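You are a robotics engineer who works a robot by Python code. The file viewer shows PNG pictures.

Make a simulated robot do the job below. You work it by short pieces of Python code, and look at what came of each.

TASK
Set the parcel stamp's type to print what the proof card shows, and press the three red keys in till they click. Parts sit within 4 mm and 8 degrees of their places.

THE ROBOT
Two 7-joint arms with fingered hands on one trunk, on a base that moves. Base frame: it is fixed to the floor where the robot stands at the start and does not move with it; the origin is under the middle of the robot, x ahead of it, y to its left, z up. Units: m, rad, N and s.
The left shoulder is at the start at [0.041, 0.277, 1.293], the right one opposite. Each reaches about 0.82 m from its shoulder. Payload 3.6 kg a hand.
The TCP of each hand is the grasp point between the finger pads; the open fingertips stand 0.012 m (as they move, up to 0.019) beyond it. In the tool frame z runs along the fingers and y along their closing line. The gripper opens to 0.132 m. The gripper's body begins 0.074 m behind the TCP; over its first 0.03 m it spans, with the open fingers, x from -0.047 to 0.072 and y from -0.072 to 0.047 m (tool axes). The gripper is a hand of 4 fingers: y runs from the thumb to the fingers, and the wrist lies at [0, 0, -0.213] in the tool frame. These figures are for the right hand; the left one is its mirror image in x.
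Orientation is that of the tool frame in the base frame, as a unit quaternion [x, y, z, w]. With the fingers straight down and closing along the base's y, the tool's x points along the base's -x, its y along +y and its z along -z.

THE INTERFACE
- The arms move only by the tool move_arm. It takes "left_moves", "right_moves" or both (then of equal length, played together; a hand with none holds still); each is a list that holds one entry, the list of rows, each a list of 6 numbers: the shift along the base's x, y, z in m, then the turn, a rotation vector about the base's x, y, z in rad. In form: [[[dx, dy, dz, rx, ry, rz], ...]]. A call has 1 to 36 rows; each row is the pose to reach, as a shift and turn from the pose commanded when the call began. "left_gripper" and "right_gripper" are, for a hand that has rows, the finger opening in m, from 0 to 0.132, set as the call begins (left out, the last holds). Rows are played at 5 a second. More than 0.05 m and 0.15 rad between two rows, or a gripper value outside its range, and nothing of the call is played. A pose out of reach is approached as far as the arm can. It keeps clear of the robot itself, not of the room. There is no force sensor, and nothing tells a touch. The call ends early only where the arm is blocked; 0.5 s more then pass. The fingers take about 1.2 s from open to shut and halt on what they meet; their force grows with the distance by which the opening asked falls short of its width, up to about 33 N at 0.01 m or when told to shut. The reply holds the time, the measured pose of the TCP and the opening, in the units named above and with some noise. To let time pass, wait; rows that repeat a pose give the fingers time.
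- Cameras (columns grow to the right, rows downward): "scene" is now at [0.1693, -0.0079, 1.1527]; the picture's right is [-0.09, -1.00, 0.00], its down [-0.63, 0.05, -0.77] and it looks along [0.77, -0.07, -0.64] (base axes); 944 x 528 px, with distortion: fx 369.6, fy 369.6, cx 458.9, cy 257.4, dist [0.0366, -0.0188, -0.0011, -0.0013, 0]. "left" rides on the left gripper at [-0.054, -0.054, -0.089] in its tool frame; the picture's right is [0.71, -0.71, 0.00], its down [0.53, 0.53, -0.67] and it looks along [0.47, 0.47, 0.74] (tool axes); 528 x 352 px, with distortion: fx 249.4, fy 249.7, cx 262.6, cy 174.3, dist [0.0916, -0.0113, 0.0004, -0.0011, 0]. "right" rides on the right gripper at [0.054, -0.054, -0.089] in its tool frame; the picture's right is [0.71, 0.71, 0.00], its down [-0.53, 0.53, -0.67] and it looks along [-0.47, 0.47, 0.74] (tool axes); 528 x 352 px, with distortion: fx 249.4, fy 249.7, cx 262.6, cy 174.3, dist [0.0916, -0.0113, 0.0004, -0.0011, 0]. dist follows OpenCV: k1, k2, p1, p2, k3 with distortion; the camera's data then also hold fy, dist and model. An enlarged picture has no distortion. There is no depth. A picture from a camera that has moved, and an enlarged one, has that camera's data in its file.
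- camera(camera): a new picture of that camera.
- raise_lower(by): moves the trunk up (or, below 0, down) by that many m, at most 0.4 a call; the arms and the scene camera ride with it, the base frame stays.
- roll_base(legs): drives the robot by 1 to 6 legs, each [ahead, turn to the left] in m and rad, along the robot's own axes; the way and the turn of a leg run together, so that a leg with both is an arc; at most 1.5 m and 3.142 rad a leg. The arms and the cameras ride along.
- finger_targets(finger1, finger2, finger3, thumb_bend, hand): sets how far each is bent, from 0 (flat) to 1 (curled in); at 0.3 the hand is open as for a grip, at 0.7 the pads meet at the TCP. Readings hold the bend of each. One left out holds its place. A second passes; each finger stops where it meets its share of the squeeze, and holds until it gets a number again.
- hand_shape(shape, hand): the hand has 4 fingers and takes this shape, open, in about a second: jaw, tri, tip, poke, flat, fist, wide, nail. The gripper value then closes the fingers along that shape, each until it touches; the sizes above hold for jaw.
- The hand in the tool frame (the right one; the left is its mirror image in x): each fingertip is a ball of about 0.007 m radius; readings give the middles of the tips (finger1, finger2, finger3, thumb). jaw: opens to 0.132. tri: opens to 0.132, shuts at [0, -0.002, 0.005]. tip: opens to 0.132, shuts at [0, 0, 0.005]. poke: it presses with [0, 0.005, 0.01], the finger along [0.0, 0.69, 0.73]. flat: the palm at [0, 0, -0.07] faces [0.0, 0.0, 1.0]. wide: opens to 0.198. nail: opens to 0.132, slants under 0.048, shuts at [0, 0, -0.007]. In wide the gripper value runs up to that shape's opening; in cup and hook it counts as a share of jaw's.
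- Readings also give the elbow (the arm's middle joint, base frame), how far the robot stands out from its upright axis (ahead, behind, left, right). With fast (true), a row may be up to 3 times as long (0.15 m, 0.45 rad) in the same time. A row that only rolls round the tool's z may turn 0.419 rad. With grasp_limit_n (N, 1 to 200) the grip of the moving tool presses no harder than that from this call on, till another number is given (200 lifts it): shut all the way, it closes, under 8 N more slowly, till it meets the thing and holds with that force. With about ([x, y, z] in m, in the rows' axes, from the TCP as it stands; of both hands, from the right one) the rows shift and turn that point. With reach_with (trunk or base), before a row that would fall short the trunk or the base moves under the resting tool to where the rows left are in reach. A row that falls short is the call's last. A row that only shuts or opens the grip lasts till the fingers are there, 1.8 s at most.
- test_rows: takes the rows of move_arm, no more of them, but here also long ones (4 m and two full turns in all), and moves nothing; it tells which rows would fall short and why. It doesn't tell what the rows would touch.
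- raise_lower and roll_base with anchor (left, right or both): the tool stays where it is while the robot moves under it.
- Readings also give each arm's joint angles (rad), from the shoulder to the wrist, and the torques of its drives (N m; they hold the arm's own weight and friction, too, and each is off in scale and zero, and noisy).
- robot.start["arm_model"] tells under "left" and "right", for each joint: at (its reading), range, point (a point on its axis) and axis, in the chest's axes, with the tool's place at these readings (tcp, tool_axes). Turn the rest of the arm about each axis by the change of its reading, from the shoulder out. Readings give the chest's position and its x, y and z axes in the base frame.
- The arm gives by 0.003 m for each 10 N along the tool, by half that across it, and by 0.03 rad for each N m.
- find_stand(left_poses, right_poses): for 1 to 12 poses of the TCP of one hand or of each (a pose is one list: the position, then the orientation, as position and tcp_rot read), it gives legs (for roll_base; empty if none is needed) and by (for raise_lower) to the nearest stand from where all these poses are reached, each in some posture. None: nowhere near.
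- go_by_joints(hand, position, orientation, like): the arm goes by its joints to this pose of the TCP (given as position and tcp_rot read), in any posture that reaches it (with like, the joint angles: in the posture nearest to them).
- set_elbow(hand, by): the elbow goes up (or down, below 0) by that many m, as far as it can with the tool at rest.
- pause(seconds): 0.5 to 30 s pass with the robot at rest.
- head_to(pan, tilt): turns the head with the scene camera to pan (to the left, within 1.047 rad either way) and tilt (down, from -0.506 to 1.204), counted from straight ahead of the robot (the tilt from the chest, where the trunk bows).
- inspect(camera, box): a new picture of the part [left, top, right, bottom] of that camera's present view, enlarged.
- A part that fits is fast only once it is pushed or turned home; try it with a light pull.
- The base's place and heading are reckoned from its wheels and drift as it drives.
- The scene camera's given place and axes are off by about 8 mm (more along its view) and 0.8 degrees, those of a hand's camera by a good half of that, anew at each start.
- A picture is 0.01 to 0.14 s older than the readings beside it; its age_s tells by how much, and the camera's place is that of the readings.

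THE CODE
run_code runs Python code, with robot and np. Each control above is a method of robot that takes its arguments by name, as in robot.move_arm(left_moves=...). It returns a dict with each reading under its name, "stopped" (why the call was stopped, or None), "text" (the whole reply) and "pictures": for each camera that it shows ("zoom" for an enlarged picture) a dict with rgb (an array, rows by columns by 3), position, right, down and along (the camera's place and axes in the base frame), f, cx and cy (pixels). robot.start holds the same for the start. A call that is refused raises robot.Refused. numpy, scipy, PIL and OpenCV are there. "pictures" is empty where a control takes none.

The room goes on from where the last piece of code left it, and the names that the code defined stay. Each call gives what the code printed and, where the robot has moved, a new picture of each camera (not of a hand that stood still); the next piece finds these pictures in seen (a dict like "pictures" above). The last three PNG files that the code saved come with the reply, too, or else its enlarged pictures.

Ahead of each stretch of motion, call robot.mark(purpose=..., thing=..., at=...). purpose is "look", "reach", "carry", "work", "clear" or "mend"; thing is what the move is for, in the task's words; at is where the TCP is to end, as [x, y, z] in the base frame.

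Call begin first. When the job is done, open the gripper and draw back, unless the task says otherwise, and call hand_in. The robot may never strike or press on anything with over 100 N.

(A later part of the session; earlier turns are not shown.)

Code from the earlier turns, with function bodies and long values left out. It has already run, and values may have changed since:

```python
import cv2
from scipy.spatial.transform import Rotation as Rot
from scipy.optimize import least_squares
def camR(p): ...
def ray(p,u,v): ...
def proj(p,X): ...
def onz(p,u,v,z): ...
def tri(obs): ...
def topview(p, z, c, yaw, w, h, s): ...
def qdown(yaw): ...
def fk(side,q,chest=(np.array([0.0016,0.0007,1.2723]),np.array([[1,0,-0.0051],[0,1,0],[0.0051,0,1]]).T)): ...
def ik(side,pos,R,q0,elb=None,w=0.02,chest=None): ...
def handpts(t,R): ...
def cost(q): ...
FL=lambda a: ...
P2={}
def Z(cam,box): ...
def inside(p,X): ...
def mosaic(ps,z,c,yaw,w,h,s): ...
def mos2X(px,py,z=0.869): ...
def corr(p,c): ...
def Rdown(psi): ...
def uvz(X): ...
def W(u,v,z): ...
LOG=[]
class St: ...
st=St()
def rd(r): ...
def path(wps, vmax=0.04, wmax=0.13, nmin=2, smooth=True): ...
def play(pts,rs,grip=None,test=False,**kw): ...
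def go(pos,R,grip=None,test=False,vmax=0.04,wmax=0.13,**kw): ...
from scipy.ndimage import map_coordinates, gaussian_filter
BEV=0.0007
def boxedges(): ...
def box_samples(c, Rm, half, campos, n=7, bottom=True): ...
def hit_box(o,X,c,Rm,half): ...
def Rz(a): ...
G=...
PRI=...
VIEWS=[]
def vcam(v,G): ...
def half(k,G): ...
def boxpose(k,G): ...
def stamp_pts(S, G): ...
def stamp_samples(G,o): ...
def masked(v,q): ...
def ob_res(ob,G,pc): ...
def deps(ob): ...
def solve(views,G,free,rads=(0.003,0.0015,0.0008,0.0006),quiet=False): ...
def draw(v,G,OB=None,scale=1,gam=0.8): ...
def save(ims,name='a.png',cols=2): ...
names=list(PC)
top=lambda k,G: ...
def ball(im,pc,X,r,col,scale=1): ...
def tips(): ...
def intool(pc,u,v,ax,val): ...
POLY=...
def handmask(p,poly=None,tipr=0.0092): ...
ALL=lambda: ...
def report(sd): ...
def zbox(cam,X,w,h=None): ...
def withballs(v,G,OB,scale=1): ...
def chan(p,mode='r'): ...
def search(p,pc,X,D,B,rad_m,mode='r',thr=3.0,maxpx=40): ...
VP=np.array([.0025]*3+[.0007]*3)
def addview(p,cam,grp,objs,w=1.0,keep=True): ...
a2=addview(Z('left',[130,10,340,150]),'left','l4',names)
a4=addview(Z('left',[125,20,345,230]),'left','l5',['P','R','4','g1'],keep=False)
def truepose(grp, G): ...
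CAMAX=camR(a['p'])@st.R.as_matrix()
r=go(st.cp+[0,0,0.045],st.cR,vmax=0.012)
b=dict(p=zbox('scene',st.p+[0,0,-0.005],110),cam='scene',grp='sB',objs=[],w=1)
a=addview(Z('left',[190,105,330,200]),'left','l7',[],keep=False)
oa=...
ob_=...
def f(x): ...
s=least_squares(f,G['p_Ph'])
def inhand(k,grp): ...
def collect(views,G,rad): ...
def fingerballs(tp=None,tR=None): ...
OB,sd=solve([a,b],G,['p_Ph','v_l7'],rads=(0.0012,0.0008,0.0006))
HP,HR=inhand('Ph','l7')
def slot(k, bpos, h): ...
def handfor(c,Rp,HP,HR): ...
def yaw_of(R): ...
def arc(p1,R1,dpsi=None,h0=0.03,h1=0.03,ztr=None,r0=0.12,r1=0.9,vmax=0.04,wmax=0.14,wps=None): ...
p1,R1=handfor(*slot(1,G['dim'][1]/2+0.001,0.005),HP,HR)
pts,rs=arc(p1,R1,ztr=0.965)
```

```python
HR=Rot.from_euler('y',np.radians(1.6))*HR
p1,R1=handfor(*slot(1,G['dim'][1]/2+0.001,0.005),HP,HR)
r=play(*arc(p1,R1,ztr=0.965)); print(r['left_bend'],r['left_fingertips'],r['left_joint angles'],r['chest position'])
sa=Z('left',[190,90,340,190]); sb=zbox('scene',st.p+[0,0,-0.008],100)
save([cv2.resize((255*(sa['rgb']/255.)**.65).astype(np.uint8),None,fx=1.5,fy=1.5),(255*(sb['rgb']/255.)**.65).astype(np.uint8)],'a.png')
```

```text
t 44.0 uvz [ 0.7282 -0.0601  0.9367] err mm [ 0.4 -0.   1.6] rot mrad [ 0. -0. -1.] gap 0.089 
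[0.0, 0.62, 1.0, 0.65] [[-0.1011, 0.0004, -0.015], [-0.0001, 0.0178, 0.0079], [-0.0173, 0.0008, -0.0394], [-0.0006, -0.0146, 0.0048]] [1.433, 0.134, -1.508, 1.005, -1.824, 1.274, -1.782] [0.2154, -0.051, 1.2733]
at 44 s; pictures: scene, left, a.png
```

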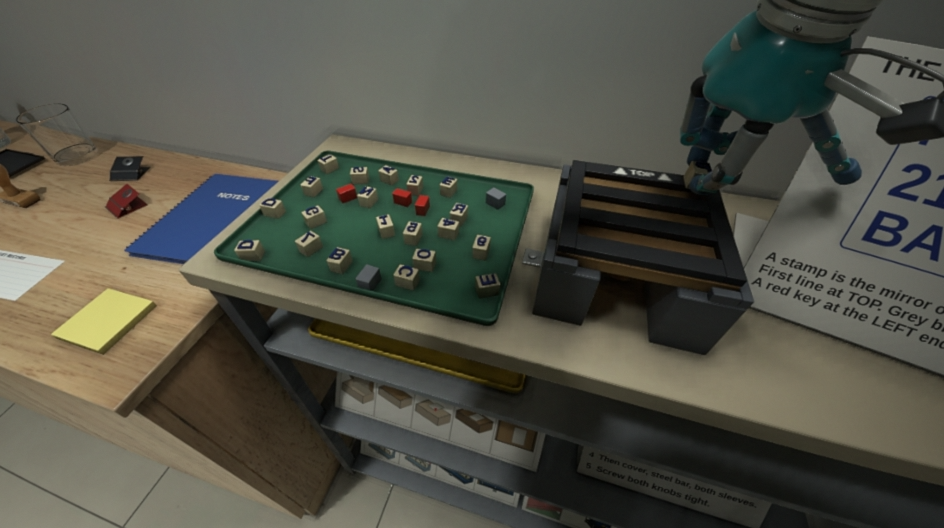

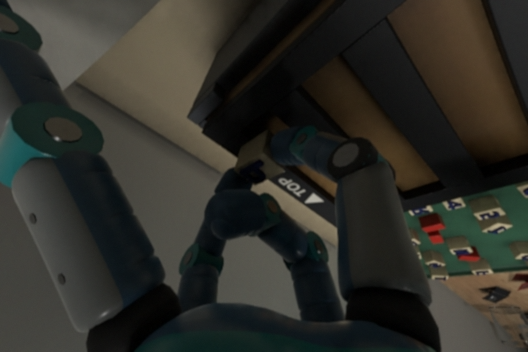

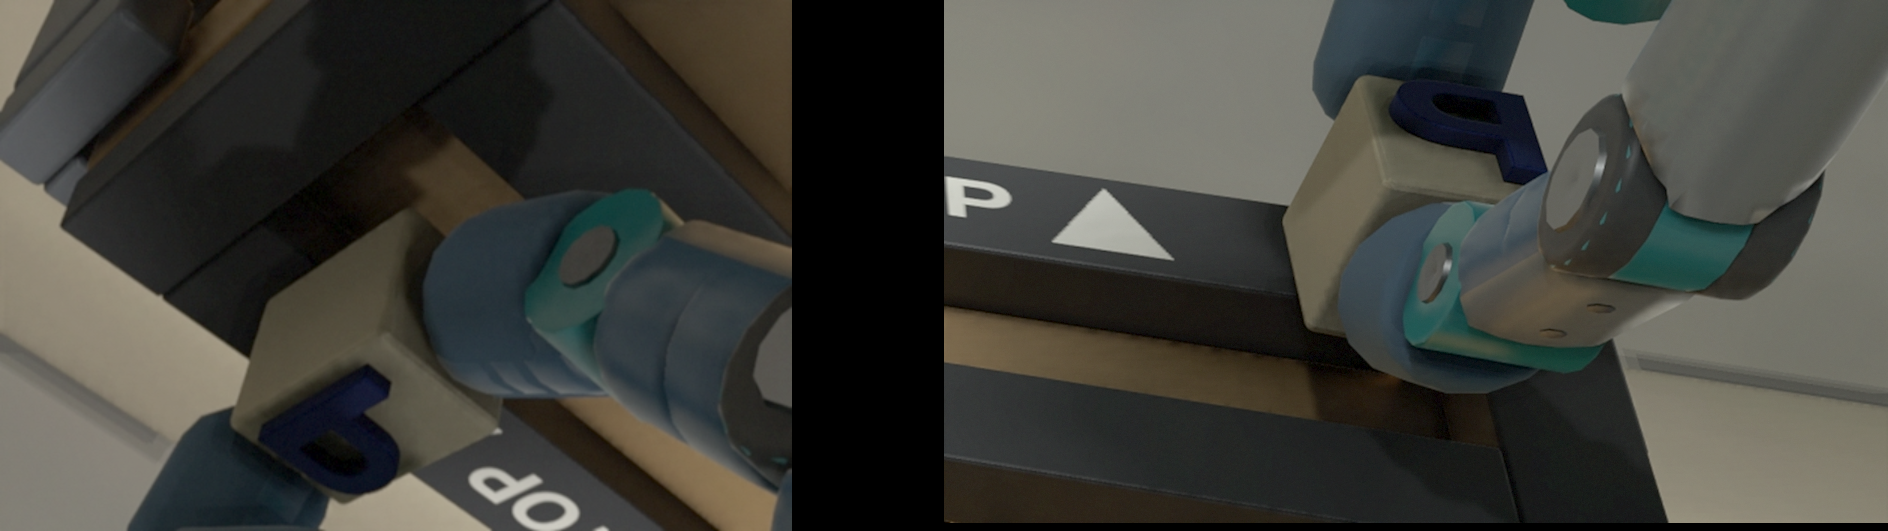

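```python
def rgbs(p):
    if '_rgb' not in p:
        a=p['rgb'].astype(np.float32); s_=0.9 if a.shape[1]>600 else 1.1
        p['_rgb']=cv2.GaussianBlur(a,(0,0),s_)
    return p['_rgb']
def search2(p,pc,X,D,B,rad_m,maxpx=40):
    q=proj(pc,X); t=proj(pc,X+D*1e-4)-q; t/=np.linalg.norm(t,axis=1)[:,None]+1e-12
    n=np.c_[-t[:,1],t[:,0]]; b=proj(pc,X+B*1e-4)-q; n*=np.sign((n*b).sum(1))[:,None]
    sc=pc['f']/((X-pc['position'])@np.array(pc['along'])); ms=np.median(sc)
    rad=np.clip(ms*rad_m,2.0,maxpx); K=int(np.ceil((rad+4)*2)); k=np.arange(-K,K+1)*0.5
    im=rgbs(p); prof=0; hw=int(np.clip(ms*0.0006,2,6))
    for tt in range(-hw,hw+1):
        Q=(q[:,None,:]+n[:,None,:]*k[None,:,None]+t[:,None,:]*tt).astype(np.float32)
        prof=prof+cv2.remap(im,np.ascontiguousarray(Q[...,0]),np.ascontiguousarray(Q[...,1]),cv2.INTER_LINEAR,borderMode=cv2.BORDER_REPLICATE)/(2*hw+1)
    gv=(prof[:,4:]-prof[:,:-4])/2; gm=gv.mean(2,keepdims=True); g=np.sqrt(gm[...,0]**2+2.0*((gv-gm)**2).mean(2)*3); kk=k[2:-2]
    i=np.argmax(np.sqrt(g)*np.exp(-0.5*(kk/(rad*0.9))**2)*(np.abs(kk)<=rad),1); i=np.clip(i,1,len(kk)-2); r_=np.arange(len(i))
    for _ in range(4): i=np.clip(i+(g[r_,i+1]>g[r_,i]).astype(int)-(g[r_,i-1]>g[r_,i]).astype(int),1,len(kk)-2)
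    a,b_,c=g[r_,i-1],g[r_,i],g[r_,i+1]; den=a-2*b_+c
    off=kk[i]+0.5*np.clip(0.5*(a-c)/np.where(np.abs(den)<1e-9,-1e-9,den),-1,1)
    h,w=im.shape[:2]
    ok=(b_>0.7+0.012*prof[r_,i+2].mean(1))&(b_>=a)&(b_>=c)&(np.abs(off)<rad+0.5)&(q[:,0]>5)&(q[:,0]<w-6)&(q[:,1]>5)&(q[:,1]<h-6)
    j=int(np.clip(ms*0.0005*2,5,10)); cin=prof[r_,np.clip(i+2+j,0,len(k)-1)]; cout=prof[r_,np.clip(i+2-j,0,len(k)-1)]
    return q+n*off[:,None],n,ok,sc,cin,cout
G['sdim']=np.r_[G['sdim'][:4],0.0692,0.0692] if len(G['sdim'])==4 else G['sdim']
def stamp_pts(S,G):
    x=G['stamp']; Lg,Wg,pit,dep,Ao,Bo=G['sdim']; o=S[:,0]==2
    loc=np.c_[np.where(o,S[:,1]*Ao,S[:,0]*pit+S[:,1]*Wg/2),S[:,2]*np.where(o,Bo,Lg/2),-S[:,3]*dep]
    return loc@Rz(x[2]).T+np.array([x[0],x[1],x[3]])
def stamp_samples(G,o):
    x=G['stamp']; Rm=Rz(x[2]); Lg,Wg,pit,dep,Ao,Bo=G['sdim']; ol=Rm.T@(o-np.array([x[0],x[1],x[3]])); out=[]
    for ax,s in ((0,-1),(0,1),(1,-1),(1,1)):
        D=np.zeros(3);D[1-ax]=1;B=np.zeros(3);B[ax]=-s
        if ol[ax]*s<(Ao,Bo)[ax]:
            for t in np.linspace(-.95,.95,24): out.append(((2,*((s,t) if ax==0 else (t,s)),0),Rm@D,Rm@B,0))
        for k in (-1,0,1):
            wall=(k*pit+s*Wg/2) if ax==0 else s*Lg/2
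            sees=(ol[ax]-wall)*s<0
            for t in (np.linspace(-.95,.95,28) if ax==0 else np.linspace(-.8,.8,9)):
                sa,sb=(s,t) if ax==0 else (t,s)
                P=np.array([k*pit+sa*Wg/2,sb*Lg/2,-dep if sees else 0]); d=ol-P
                Q=P+d*((0 if sees else -dep)-P[2])/d[2]; m=0.0012
                okk=abs(Q[1-ax]-(k*pit if ax==1 else 0))<(Lg if ax==0 else Wg)/2-m and (Q[ax]-(k*pit if ax==0 else 0))*s>-(Wg if ax==0 else Lg)/2+m
                if okk: out.append(((k,sa,sb,float(sees)),Rm@D,Rm@B,1))
    return [np.array(a) for a in zip(*out)]
def collect(views,G,rad):
    OB=[]
    for v in views:
        pc=vcam(v,G); o=pc['position']; boxes={k:boxpose(k,G) for k in v['objs'] if k!='stamp'}
        for k in v['objs']:
            if k=='stamp':
                S,D,B,I=stamp_samples(G,o); X=stamp_pts(S,G); N=None
            else:
                c,Rm,h=boxes[k]
                if (c-o)@np.array(pc['along'])<0.02 or inside(pc,c)[0]<-30: continue
                S,N,D,B,I=box_samples(c,Rm,h,o,n=v.get('n',7),bottom=v.get('bottom',True)); X=c+(S*(h-BEV)+BEV*N)@Rm.T; D=D@Rm.T;B=B@Rm.T
            fr=(X-o)@np.array(pc['along'])>0.03
            if fr.sum()<3: continue
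            S,D,B,I,X=S[fr],D[fr],B[fr],I[fr],X[fr]; N=None if N is None else N[fr]
            q,n,ok,sc,ci,co=search2(v['p'],pc,X,D,B,rad)
            if k=='stamp':
                ok&=np.where(I==1,(ci[:,0]>1.35*ci[:,2])&(ci[:,0]>co[:,0]+3)&(co[:,2]<co[:,0]*1.25+3),(co.mean(1)>ci.mean(1)+4)&(ci[:,2]<ci[:,0]*1.3+3))
            else:
                good=(lambda c_: c_[:,0]>1.5*c_[:,1]) if k[0]=='K' else (lambda c_:(c_[:,2]<1.35*c_[:,0]+2)&(c_[:,1]<1.2*c_[:,0]+2)) if k[0]=='g' else (lambda c_:(c_[:,0]>c_[:,2]*1.05)&(c_[:,1]<1.15*c_[:,0]+1))
                ok&=good(ci)&np.where(I==1,good(co),True)
            ok&=~masked(v,q)
            for cpos,rr in v.get('balls',[]):
                d=X-o; L_=np.linalg.norm(d,axis=1); d=d/L_[:,None]; t=(cpos-o)@d.T
                ok&=~((np.linalg.norm(cpos-o-d*t[:,None],axis=1)<rr)&(t<L_+0.002))
            for j,(c2,R2,h2) in boxes.items():
                if j!=k and (k=='stamp' or np.linalg.norm(c2-c)<0.06): ok&=~hit_box(o,X,c2+[0,0,0.0008],R2,h2+[0.0005,0.0005,0.0015])
            if k!='stamp':
                if k[0] not in 'Kg': ok&=~(hit_box(o,X+(o-X)*0.002,c+Rm[:,2]*(h[2]+0.0012),Rm,np.array([0.0072,0.0062,0.0008]))&(S[:,2]==1)&(I==0))
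                x=G['stamp']; loc=(X-np.array([x[0],x[1],x[3]]))@Rz(x[2])
                ok&=~((np.abs(loc[:,0])<0.07)&(np.abs(loc[:,1])<0.07)&(loc[:,2]<0.0005))
            if ok.sum()>0: OB.append(dict(v=v,k=k,S=S[ok],N=None if N is None else N[ok],q=q[ok],n=n[ok],sig=np.hypot(0.35,sc[ok]*0.00012)))
    return OB
def sethand(k,HP,HR,tp=None,tR=None):
    tp=st.p if tp is None else tp; tR=st.R if tR is None else tR
    Rm=(tR*HR).as_matrix(); z=Rm[:,2]; ax=np.cross([0,0,1],z); rv=ax/(np.linalg.norm(ax)+1e-12)*np.arccos(np.clip(z[2],-1,1))
    R0=Rot.from_rotvec(-rv).as_matrix()@Rm
    G['p_'+k]=np.r_[tp+tR.apply(HP),np.arctan2(R0[1,0],R0[0,0]),rv[:2]]
def instamp(k):
    x=G['stamp']; c,Rm,h=boxpose(k,G); Rs=Rz(x[2]); cb=c-Rm[:,2]*h[2]; loc=Rs.T@(cb-np.array([x[0],x[1],x[3]])); g=int(np.round(loc[0]/G['sdim'][2]))
    Rr=Rs.T@Rm
    if Rr[0,0]<0: Rr=Rr@Rz(np.pi)
    rv=Rot.from_matrix(Rr).as_rotvec(); out=np.array([loc[0]-g*G['sdim'][2],loc[1]+G['sdim'][0]/2,loc[2]])
    print(k,'groove',g,'bottom centre: across %.2f, from right end %.2f, over ribs %.2f mm;'%tuple(out*1e3),'tilt(u,v),yaw deg',np.round(np.degrees(rv),1))
    return out,rv
sethand('Ph',HP,HR)
FB=fingerballs()
va=addview(sa,'left','l8',['Ph','stamp'],keep=False); vb=addview(sb,'scene','s8',['Ph','stamp'],keep=False)
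vc=addview(Z('left',[180,0,528,232]),'left','l8',['Ph','stamp'],keep=False); vd=addview(Z('scene',[545,140,765,300]),'scene','s8',['Ph','stamp'],keep=False)
for v in (va,vb,vc,vd): v['balls']=FB; v['n']=12; v['mask']=None
OB,sd=solve([va,vb,vc,vd],G,['p_Ph','v_l8','v_s8'],rads=(0.002,0.0012,0.0008,0.0006)); print(G['v_l8']*1e3,G['v_s8']*1e3,sd['p_Ph']*1e3)
inhand('Ph','l8'); instamp('Ph')
save([draw(va,G,OB,1.5,0.6),draw(vb,G,OB,1,0.6),draw(vc,G,OB,1.5,0.6),draw(vd,G,OB,1,0.6)],'a.png')
```

```text
n 398 median |r| 0.22 inl 0.97
[ 3.0973 -1.7014 -2.9186  0.3324  1.4046 -0.2692] [ 0.2778  0.0727  0.1145  0.0544 -0.0397  0.2204] [0.3459 0.3066 0.2977 9.0168 7.0421 8.2766]
in hand mm [-2.3 -1.8  4.2] turn about tool xyz deg [13.6 -2.3 -0.5]
Ph groove 1 bottom centre: across -1.29, from right end 10.33, over ribs 9.34 mm; tilt(u,v),yaw deg [-0.4  2.2  0.2]
at 44 s; pictures: a.png
```

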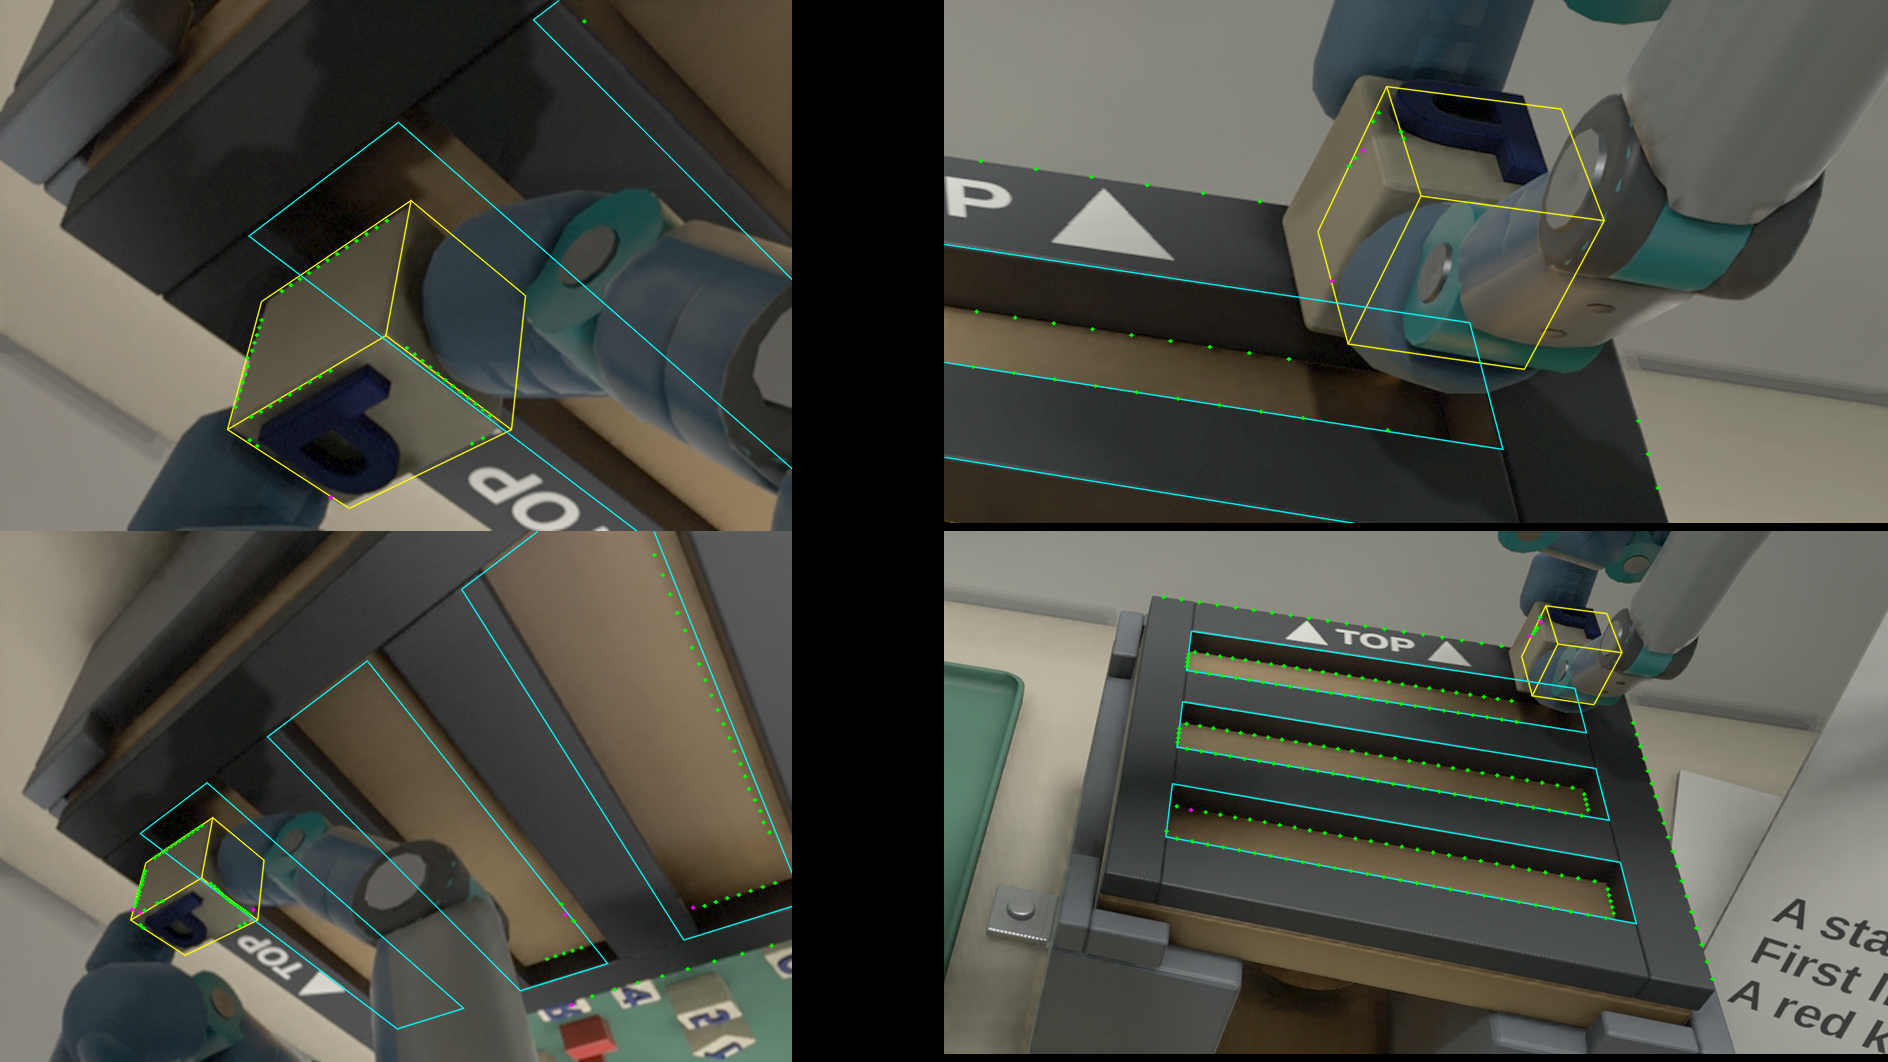

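```python
PRI['v_l8']=(np.zeros(6),np.array([.006]*3+[.003]*3))
pts_=[(vc,(0,-1,-1,0),(385/1.5,(648-531)/1.5)),(vc,(-1,1,-1,0),(481/1.5,(572-531)/1.5)),(va,(1,-1,-1,0),(416/1.5,105/1.5)),(va,(2,1,-1,0),(63/1.5,226/1.5)),(va,(0,1,-1,0),(551/1.5,2/1.5))]
oa=[((1,-1,1),(233,423)),((-1,-1,1),(383,337)),((-1,1,1),(500,425)),((1,-1,-1),(268,300)),((-1,-1,-1),(412,207))]
ob_=[((1,1,1),(1358,76)),((-1,1,1),(1385,188)),((1,1,-1),(1283,218)),((-1,1,-1),(1308,330))]
def f(x):
    G2=dict(G);G2['p_Ph']=x[:6];G2['v_l8']=x[6:]; c,Rm,h=boxpose('Ph',G2); h=h-0.0003; e=[]
    for s_,q in oa: e+=list(proj(vcam(va,G2),c+Rm@(h*s_))[0]-np.array(q)/1.5)
    for s_,q in ob_: e+=list(proj(vcam(vb,G2),c+Rm@(h*s_))[0]-np.array(q)+[944,0])
    for v,S,q in pts_: e+=list(proj(vcam(v,G2),stamp_pts(np.array([S],float),G2))[0]-q)
    return np.r_[np.array(e)/2,x[6:]/PRI['v_l8'][1]]
s=least_squares(f,np.r_[G['p_Ph'],np.zeros(6)]); G['p_Ph']=s.x[:6].copy(); G['v_l8']=s.x[6:].copy(); print(np.round(s.fun,1),s.x[6:]*1e3)
FB=fingerballs(*truepose('l8',G))
for v in (va,vb,vc,vd): v['balls']=FB
OB,sd=solve([va,vb,vc,vd],G,['p_Ph','v_l8','v_s8'],rads=(0.0012,0.0008,0.0006)); print(G['v_l8']*1e3,G['v_s8']*1e3,sd['p_Ph']*1e3)
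inhand('Ph','l8'); instamp('Ph'); print(uvz(truepose('l8',G)[0]-st.p)*1e3)
save([draw(va,G,OB,1.5,0.6),draw(vb,G,OB,1,0.6),draw(vc,G,OB,1.5,0.6)],'a.png')
```

```text
[-0.2 -0.5  0.4 -1.7 -0.   0.3  0.1  1.7 -0.   1.1 -0.9  2.5 -0.2  0.1  0.9 -0.4  0.6 -1.8 -1.4  0.2 -0.5  0.6 -0.1 -0.3 -0.8  0.5  1.4 -1.1  1.2  0.5  0.5
 -0.2  0.6  0.7] [ 7.4648  2.8664  3.1188 -0.5635  1.9403  2.0362]
n 550 median |r| 0.31 inl 0.96
[ 1.6295 -0.0974 -2.1457 -1.0448  3.0236  2.1823] [ 0.2981  0.1094  0.1809  0.0559 -0.0415  0.2207] [0.1373 0.1122 0.1189 5.4967 5.1989 6.241 ]
in hand mm [-1.2 -0.4  7.2] turn about tool xyz deg [13.9  0.3  0.5]
Ph groove 1 bottom centre: across 3.81, from right end 12.73, over ribs 6.53 mm; tilt(u,v),yaw deg [ 2.2  2.5 -0.6]
[3.3044 1.9378 1.2618]
at 44 s; pictures: a.png
```

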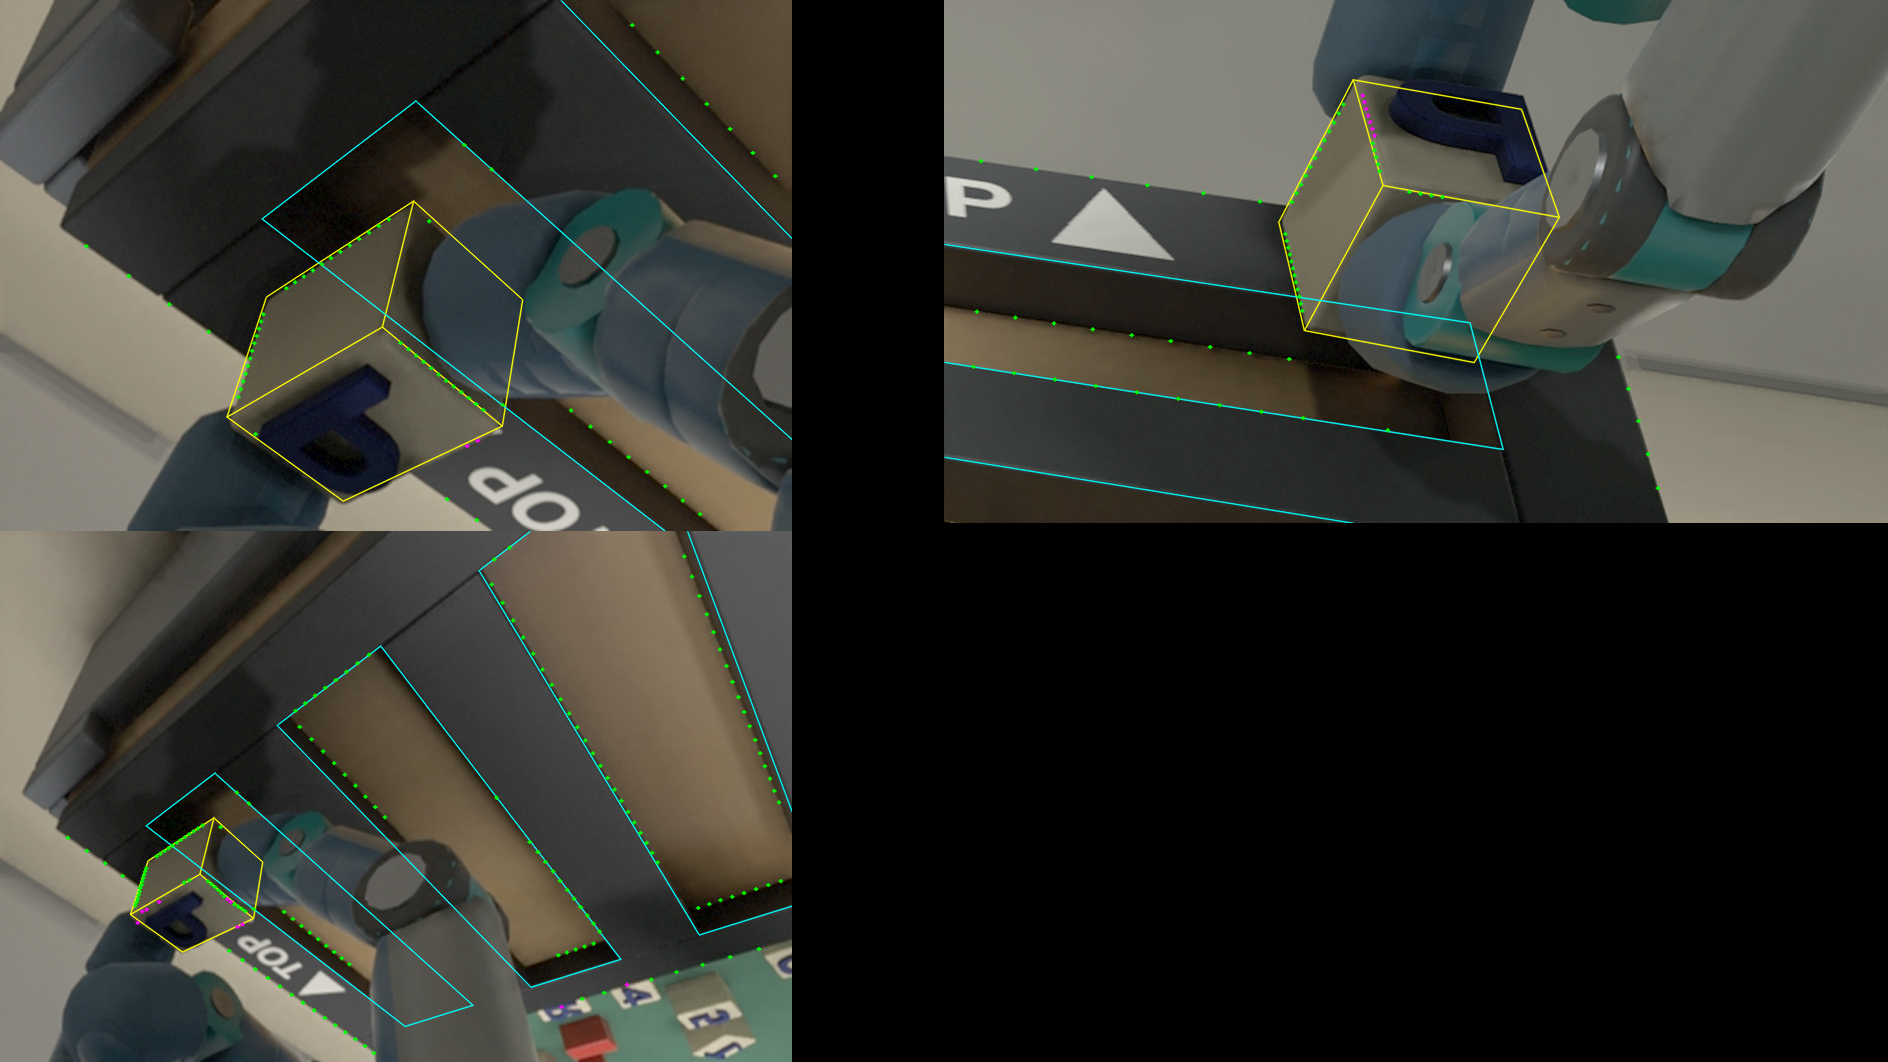

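```python
import time
t0=time.time()
BEV=0.001
PRI['v_l8']=(np.zeros(6),VP); PRI['v_l7']=(np.zeros(6),VP)
G['p_P8']=G['p_Ph'].copy()
for v in (va,vb,vc,vd):
    v2=dict(v); v2['objs']=['P8','stamp']; VIEWS.append(v2)
names2=[k for k in names if k!='P']
fr_=['cal_scene','cal_left','ztop','dim','stamp','sdim','p_P8']+['p_'+k for k in names2]+['v_l1','v_l2','v_l3','v_l4','v_l8','v_s8']
OB,sd=solve(VIEWS,G,fr_,rads=(0.001,0.0007,0.0006)); report(sd); instamp('P8'); inhand('P8','l8'); print(time.time()-t0)
save([draw(VIEWS[-4],G,OB,1.5,0.6),draw(VIEWS[-3],G,OB,1,0.6)],'a.png')
```

```text
n 6509 median |r| 0.46 inl 0.94
cal_scene [ 12.55   5.18  -5.92 -13.86   6.05  17.75] [0.3 2.9 2.9 1.4 2.8 3.2]
cal_left [ 3.16  1.25  2.58 -0.03 -1.31 -7.43] [1.3 3.1 3.1 0.6 3.  2.9]
ztop [843.58] [4.1]
dim [22.   16.09 17.14 12.65] [0.1 0.1 0.1 0.1]
sdim [111.87  22.74  39.85   7.46  69.62  69.6 ] [0.4 0.1 0.1 0.1 0.2 0.2]
v_l1 [-1.24  0.69 -0.95  0.03  0.23 -0.82] [1.4 1.3 1.2 0.6 0.6 0.4]
v_l2 [ 0.59  0.06 -1.19  0.91 -0.84  0.15] [1.3 1.3 1.2 0.4 0.4 0.4]
v_l3 [-1.5  -1.25  1.23  0.09 -0.08  0.23] [1.3 1.2 1.2 0.4 0.4 0.4]
v_l4 [ 1.17 -0.48  2.2  -1.09 -0.04  0.61] [1.6 1.6 1.6 0.5 0.5 0.4]
v_l8 [ 1.39  1.14 -0.96  0.05  0.69 -0.24] [1.8 1.6 1.4 0.7 0.5 0.6]
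v_s8 [ 0.1   0.07  0.07 -0.03  0.03  0.03] [0.3 0.3 0.3 0.2 0.1 0.2]
stamp [ 0.6872 -0.0158  0.9137] -0.6306601675793048
P8 groove 1 bottom centre: across 3.94, from right end 12.76, over ribs 6.54 mm; tilt(u,v),yaw deg [ 1.9  1.4 -0.7]
in hand mm [-0.2  0.5  9. ] turn about tool xyz deg [12.9  0.1  0.7]
5.640207052230835
at 44 s; pictures: a.png
```

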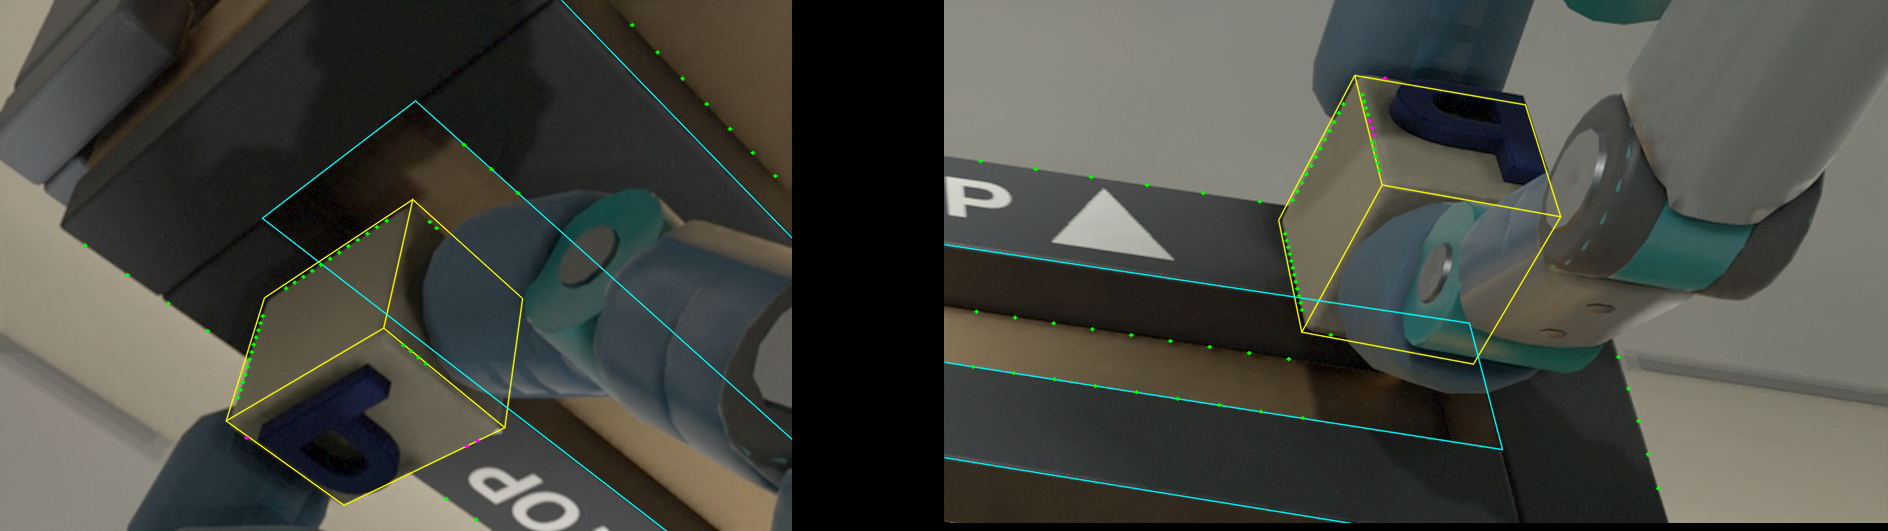

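```python
st.n=10; st.vl=G['v_l8'].copy(); G['p_Ph']=G['p_P8'].copy(); st.HP,st.HR=inhand('Ph','l8'); PLACED=[]
def measure(k,show=True,rads=(0.0015,0.001,0.0007,0.0006),extra=(),fix=False):
    st.n+=1; gl,gs='l%d'%st.n,'s%d'%st.n; objs=[k,'stamp']+PLACED
    va=addview(Z('left',[190,95,340,195]),'left',gl,objs,keep=False); vc=addview(Z('left',[150,0,498,232]),'left',gl,objs,keep=False)
    G['v_'+gl]=st.vl.copy(); PRI['v_'+gl]=(st.vl.copy(),VP)
    sethand(k,st.HP,st.HR,*truepose(gl,G))
    vb=addview(zbox('scene',G['p_'+k][:3],100),'scene',gs,objs,keep=False); vd=addview(Z('scene',[545,140,765,300]),'scene',gs,objs,keep=False)
    PRI['p_'+k]=(G['p_'+k].copy(),np.array([.002]*3+[.04]*3))
    vs=[va,vb,vc,vd]; FB=fingerballs(*truepose(gl,G))
    for v in vs: v['balls']=FB; v['n']=12; v['mask']=None
    for v in (va,vc): v['mask']=handmask(v['p'],st.poly)
    OB,sd=solve(vs,G,['p_'+k,'v_'+gl,'v_'+gs]+['p_'+e for e in extra],rads=rads)
    st.vl=G['v_'+gl].copy(); st.vs=vs; st.OB=OB; st.gl=gl
    st.HP,st.HR=inhand(k,gl); out=instamp(k); print('   view corr',np.round(st.vl*1e3,1),'sd',np.round(sd['p_'+k]*1e3,2),'pts',[sum(len(o['r']) for o in OB if o['v'] is v and o['k']==k) for v in vs])
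    if show: save([draw(va,G,OB,1.25,0.6),draw(vb,G,OB,0.85,0.6)],'a.png')
    return out
st.poly=[POLY[0],[(335,170),(385,160),(415,215),(440,310),(440,352),(345,352)],[(203,215),(215,192),(250,188),(287,200),(333,240),(348,352),(168,352),(168,265)]]
def bottomc(k): c,Rm,h=boxpose(k,G); return c-Rm[:,2]*h[2]
def goal(k,g,bpos,h,across=0.0,rot=1.0):
    # commanded pose that takes the held piece's bottom centre to the slot
    x=G['stamp']; Rs=Rz(x[2]); c,Rm,hf=boxpose(k,G); cb=bottomc(k)
    tgt=np.array([x[0],x[1],x[3]])+Rs@np.array([g*G['sdim'][2]+across,-G['sdim'][0]/2+bpos,h])
    if (Rs.T@Rm)[0,0]<0: Rm=Rm@Rz(np.pi)
    dR=Rot.from_rotvec(Rot.from_matrix(Rs@Rm.T).as_rotvec()*rot); tp,_=truepose(st.gl,G)
    return st.cp+(tgt-dR.apply(cb-tp))-tp, dR*st.cR
st.gl='l8'
r=go(*goal('Ph',1,0.0087,0.0015))
measure('Ph')
```

```text
in hand mm [-0.2  0.5  9. ] turn about tool xyz deg [12.9  0.1  0.7]
t 44.6 uvz [ 0.7232 -0.0638  0.9299] err mm [-0.3 -0.2 -0.1] rot mrad [-2. -0. -2.] gap 0.089 
n 524 median |r| 0.26 inl 0.94
in hand mm [-0.4  1.   7.4] turn about tool xyz deg [12.4  0.4  1. ]
Ph groove 1 bottom centre: across 0.87, from right end 8.02, over ribs 1.10 mm; tilt(u,v),yaw deg [ 0.2 -0.5 -0.4]
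   view corr [ 1.2  1.8 -2.4 -0.9  0.7  0.7] sd [0.13 0.1  0.12 5.35 5.48 5.7 ] pts [47, 44, 48, 40]
at 45 s; pictures: scene, left, a.png
```

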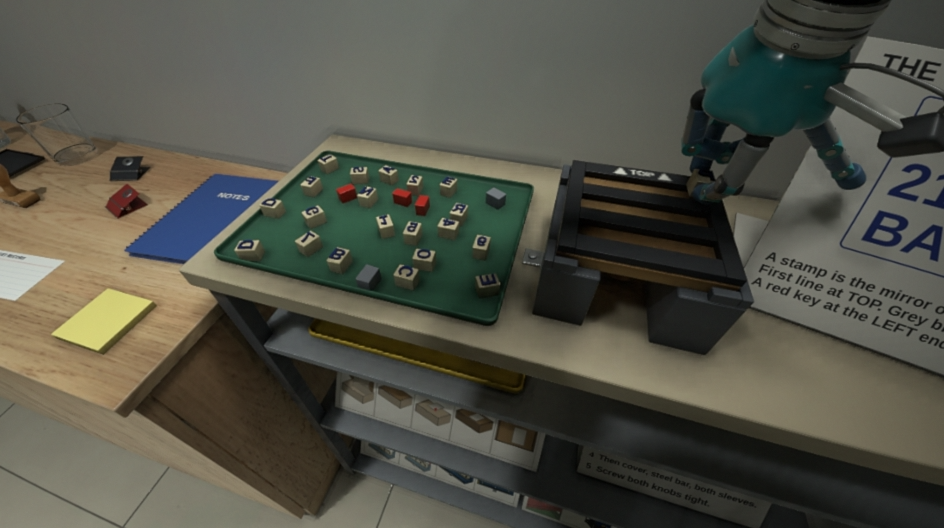

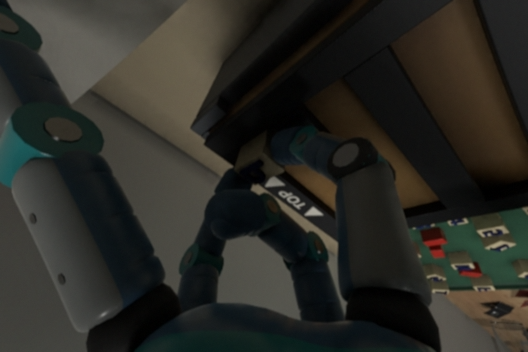

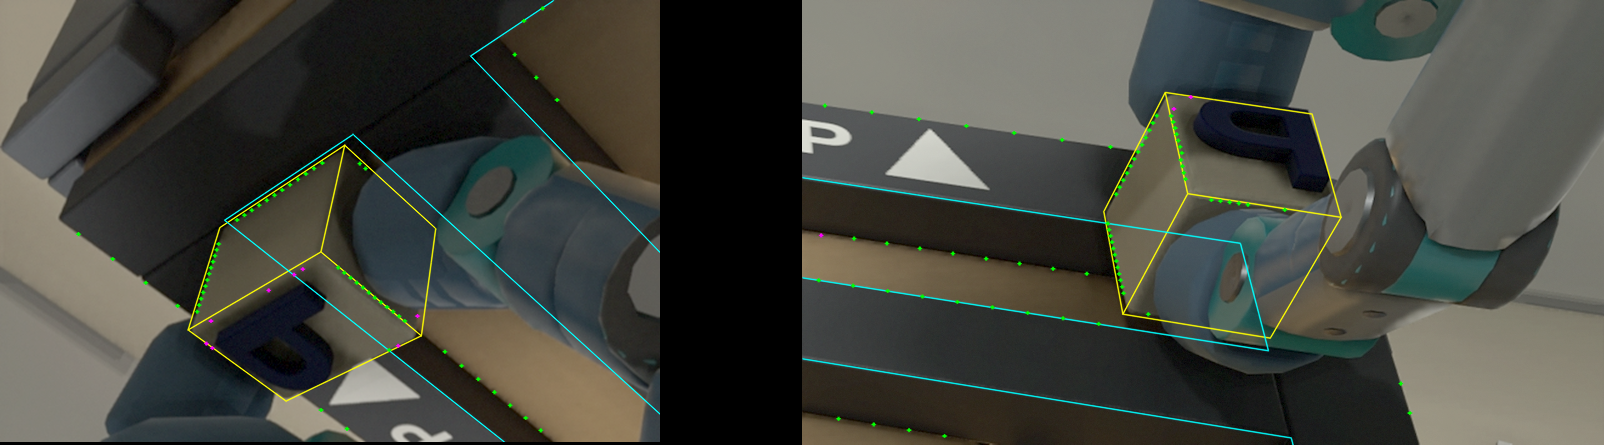

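```python
p=st.vs[0]['p']; print(st.R.inv().apply(p['position']-st.p)*1e3, camR(p)@st.R.as_matrix())
for (t,cp,pp,er) in LOG: print(t,uvz(pp))
def cam2tcp(p):
    R=CAMAX.T@camR(p); return np.array(p['position'])-R.T@np.array([-0.054,-0.054,-0.089])
for nm,p in [('l2',P2['l2']),('l3',P2['l3_a']),('l4',a2['p']),('l5',a4['p']),('l7',a['p']),('l8',va['p']),('now',st.vs[0]['p']),('seen',seen['left'])]: print(nm,uvz(cam2tcp(p)),p['age_s'])
print(open('now.json').read()[:1500])
```

```text
[-53.5948 -53.1633 -90.9313] [[ 0.7078 -0.7064 -0.0032]
 [ 0.5231  0.5271 -0.6697]
 [ 0.4748  0.4724  0.7426]]
14.9 [0.7164 0.1576 1.0238]
20.0 [0.7232 0.129  0.9627]
29.8 [0.731  0.1192 0.8695]
30.8 [0.7286 0.1186 0.8448]
35.0 [0.7289 0.119  0.85  ]
35.7 [0.7246 0.1231 0.8439]
39.3 [0.7241 0.1219 0.8889]
44.0 [ 0.7282 -0.0601  0.9367]
44.6 [ 0.7232 -0.0638  0.9299]
l2 [0.7165 0.1595 1.0249] 0.12
l3 [0.723  0.1295 0.9648] 0.106
l4 [0.73   0.1179 0.8704] 0.108
l5 [0.7271 0.1186 0.8504] 0.115
l7 [0.7238 0.1225 0.89  ] 0.104
l8 [ 0.7284 -0.0592  0.9376] 0.128
now [ 0.7236 -0.063   0.9322] 0.112
seen [ 0.7236 -0.063   0.9322] 0.112
{"scene": "pics/129_scene", "right": "pics/129_right", "left": "pics/129_left"}
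at 45 s; pictures: none, as the robot has not moved
```

```python
CAMOFF=np.array([-0.054,-0.0535,-0.090])
CAMAX=np.array([[0.7071,-0.7071,0],[0.5260,0.5260,-0.6683],[0.4726,0.4726,0.7439]])
def ZL(box):
    p=Z('left',box); p['position']=0.7*(st.p+st.R.apply(CAMOFF))+0.3*np.array(p['position']); st.lastL=p; return p
def truepose(grp,G,p=None):
    p=st.lastL if p is None else p
    q=corr({k:p[k] for k in ('position','right','down','along')},G['v_'+grp]); R=Rot.from_matrix((CAMAX.T@camR(q)).T)
    return q['position']-R.apply(CAMOFF),R
def measure(k,show=True,rads=(0.0015,0.001,0.0007,0.0006),extra=()):
    st.n+=1; gl,gs='l%d'%st.n,'s%d'%st.n; objs=[k,'stamp']+PLACED
    va=addview(ZL([190,95,340,195]),'left',gl,objs,keep=False); vc=addview(ZL([150,0,498,232]),'left',gl,objs,keep=False)
    G['v_'+gl]=st.vl.copy()*0.6; PRI['v_'+gl]=(st.vl.copy()*0.6,VP)
    sethand(k,st.HP,st.HR,*truepose(gl,G))
    vb=addview(zbox('scene',G['p_'+k][:3],100),'scene',gs,objs,keep=False); vd=addview(Z('scene',[545,140,765,300]),'scene',gs,objs,keep=False)
    vs=[va,vb,vc,vd]; FB=fingerballs(*truepose(gl,G))
    for v in vs: v['balls']=FB; v['n']=12; v['mask']=None
    for v in (va,vc): v['mask']=handmask(v['p'],st.poly)
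    solve(vs,G,['v_'+gl,'v_'+gs],rads=(0.002,0.001),quiet=True) if False else None
    PRI['p_'+k]=(G['p_'+k].copy(),np.array([.002]*3+[.04]*3))
    OB,sd=solve(vs,G,['p_'+k,'v_'+gl,'v_'+gs]+['p_'+e for e in extra],rads=rads)
    st.vl=G['v_'+gl].copy(); st.vs=vs; st.OB=OB; st.gl=gl
    st.HP,st.HR=inhand(k,gl); out=instamp(k); print('   view corr',np.round(st.vl*1e3,1),'pts',[sum(len(o['r']) for o in OB if o['v'] is v and o['k']==k) for v in vs])
    if show: save([draw(va,G,OB,1.25,0.6),draw(vb,G,OB,0.85,0.6)],'a.png')
    return out
st.lastL=st.vs[0]['p']; st.HP,st.HR=inhand('Ph',st.gl); st.vl=np.r_[st.vl[:3],0,0,0]
p,R=goal('Ph',1,0.0086,-0.002,rot=0)
r=play([np.r_[p[:2],st.cp[2]],np.r_[p[:2],st.cp[2]],(p+np.r_[p[:2],st.cp[2]])/2,p],[R]*4); print(r['left_fingertips'],r['left_joint torques'])
measure('Ph')
```

```text
in hand mm [-1.1  0.7  8.5] turn about tool xyz deg [12.4  0.2  1. ]
t 45.7 uvz [ 0.7209 -0.0649  0.9264] err mm [-1.6 -1.9 -0.5] rot mrad [-2. -0. -2.] gap 0.089 
[[-0.1011, 0.0004, -0.015], [-0.0001, 0.0178, 0.0079], [-0.0173, 0.0008, -0.0394], [-0.0006, -0.0146, 0.0048]] [12.62, 2.67, 5.07, -0.33, -0.09, -0.18, 0.03]
n 505 median |r| 0.29 inl 0.96
in hand mm [-0.3  1.5  7.4] turn about tool xyz deg [10.7  3.8  1.4]
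Ph groove 1 bottom centre: across -0.09, from right end 8.15, over ribs -1.39 mm; tilt(u,v),yaw deg [ 3.7 -2.1 -0.4]
   view corr [ 1.7  2.4 -1.9 -0.9  1.3  0.4] pts [49, 35, 34, 30]
at 46 s; pictures: scene, left, a.png
```

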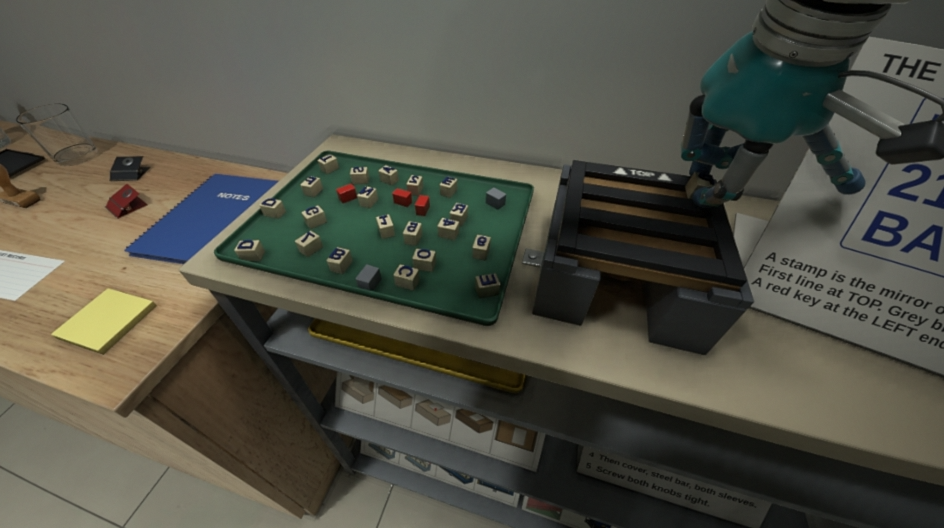

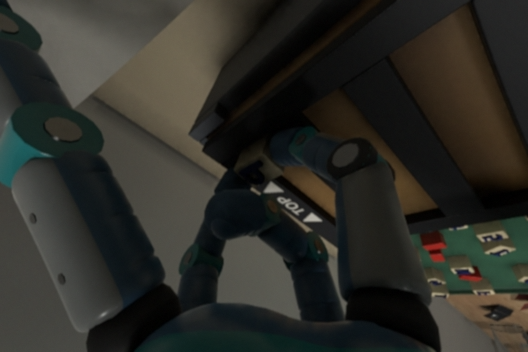

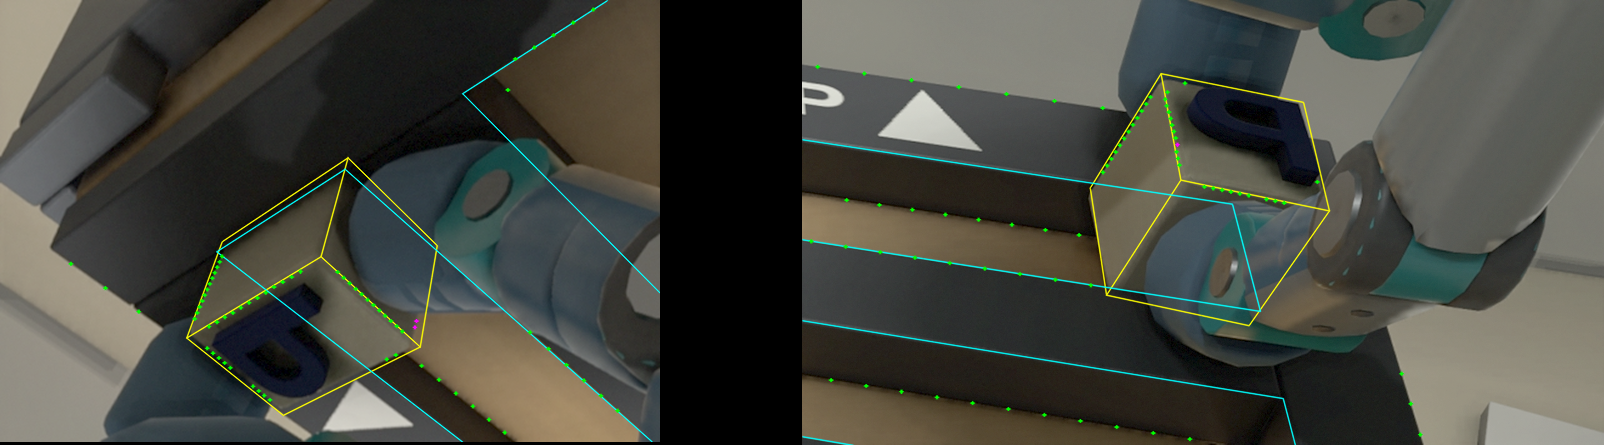

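```python
robot.mark(purpose='clear',thing='type piece P',at=FL(st.p+[0,0,0.04]))
r=robot.finger_targets(finger2=0.595,thumb_bend=0.61,hand='left'); rd(r); print(r['t'],r['left_bend'],r['left_fingertips'],uvz(st.p))
sa=Z('left',[190,90,340,190]); sb=zbox('scene',st.p+[0,0,-0.008],100)
def br(p,s=1,g=.6): return cv2.resize((255*(p['rgb']/255.)**g).astype(np.uint8),None,fx=s,fy=s,interpolation=cv2.INTER_CUBIC)
save([br(sa,1.25),br(sb,.85)],'a.png')
```

```text
47.0 [0.0, 0.58, 1.0, 0.61] [[-0.1011, 0.0004, -0.015], [0.0001, 0.0253, 0.0071], [-0.0173, 0.0008, -0.0394], [0.0002, -0.0205, 0.0037]] [ 0.7209 -0.0651  0.9268]
at 47 s; pictures: scene, a.png
```

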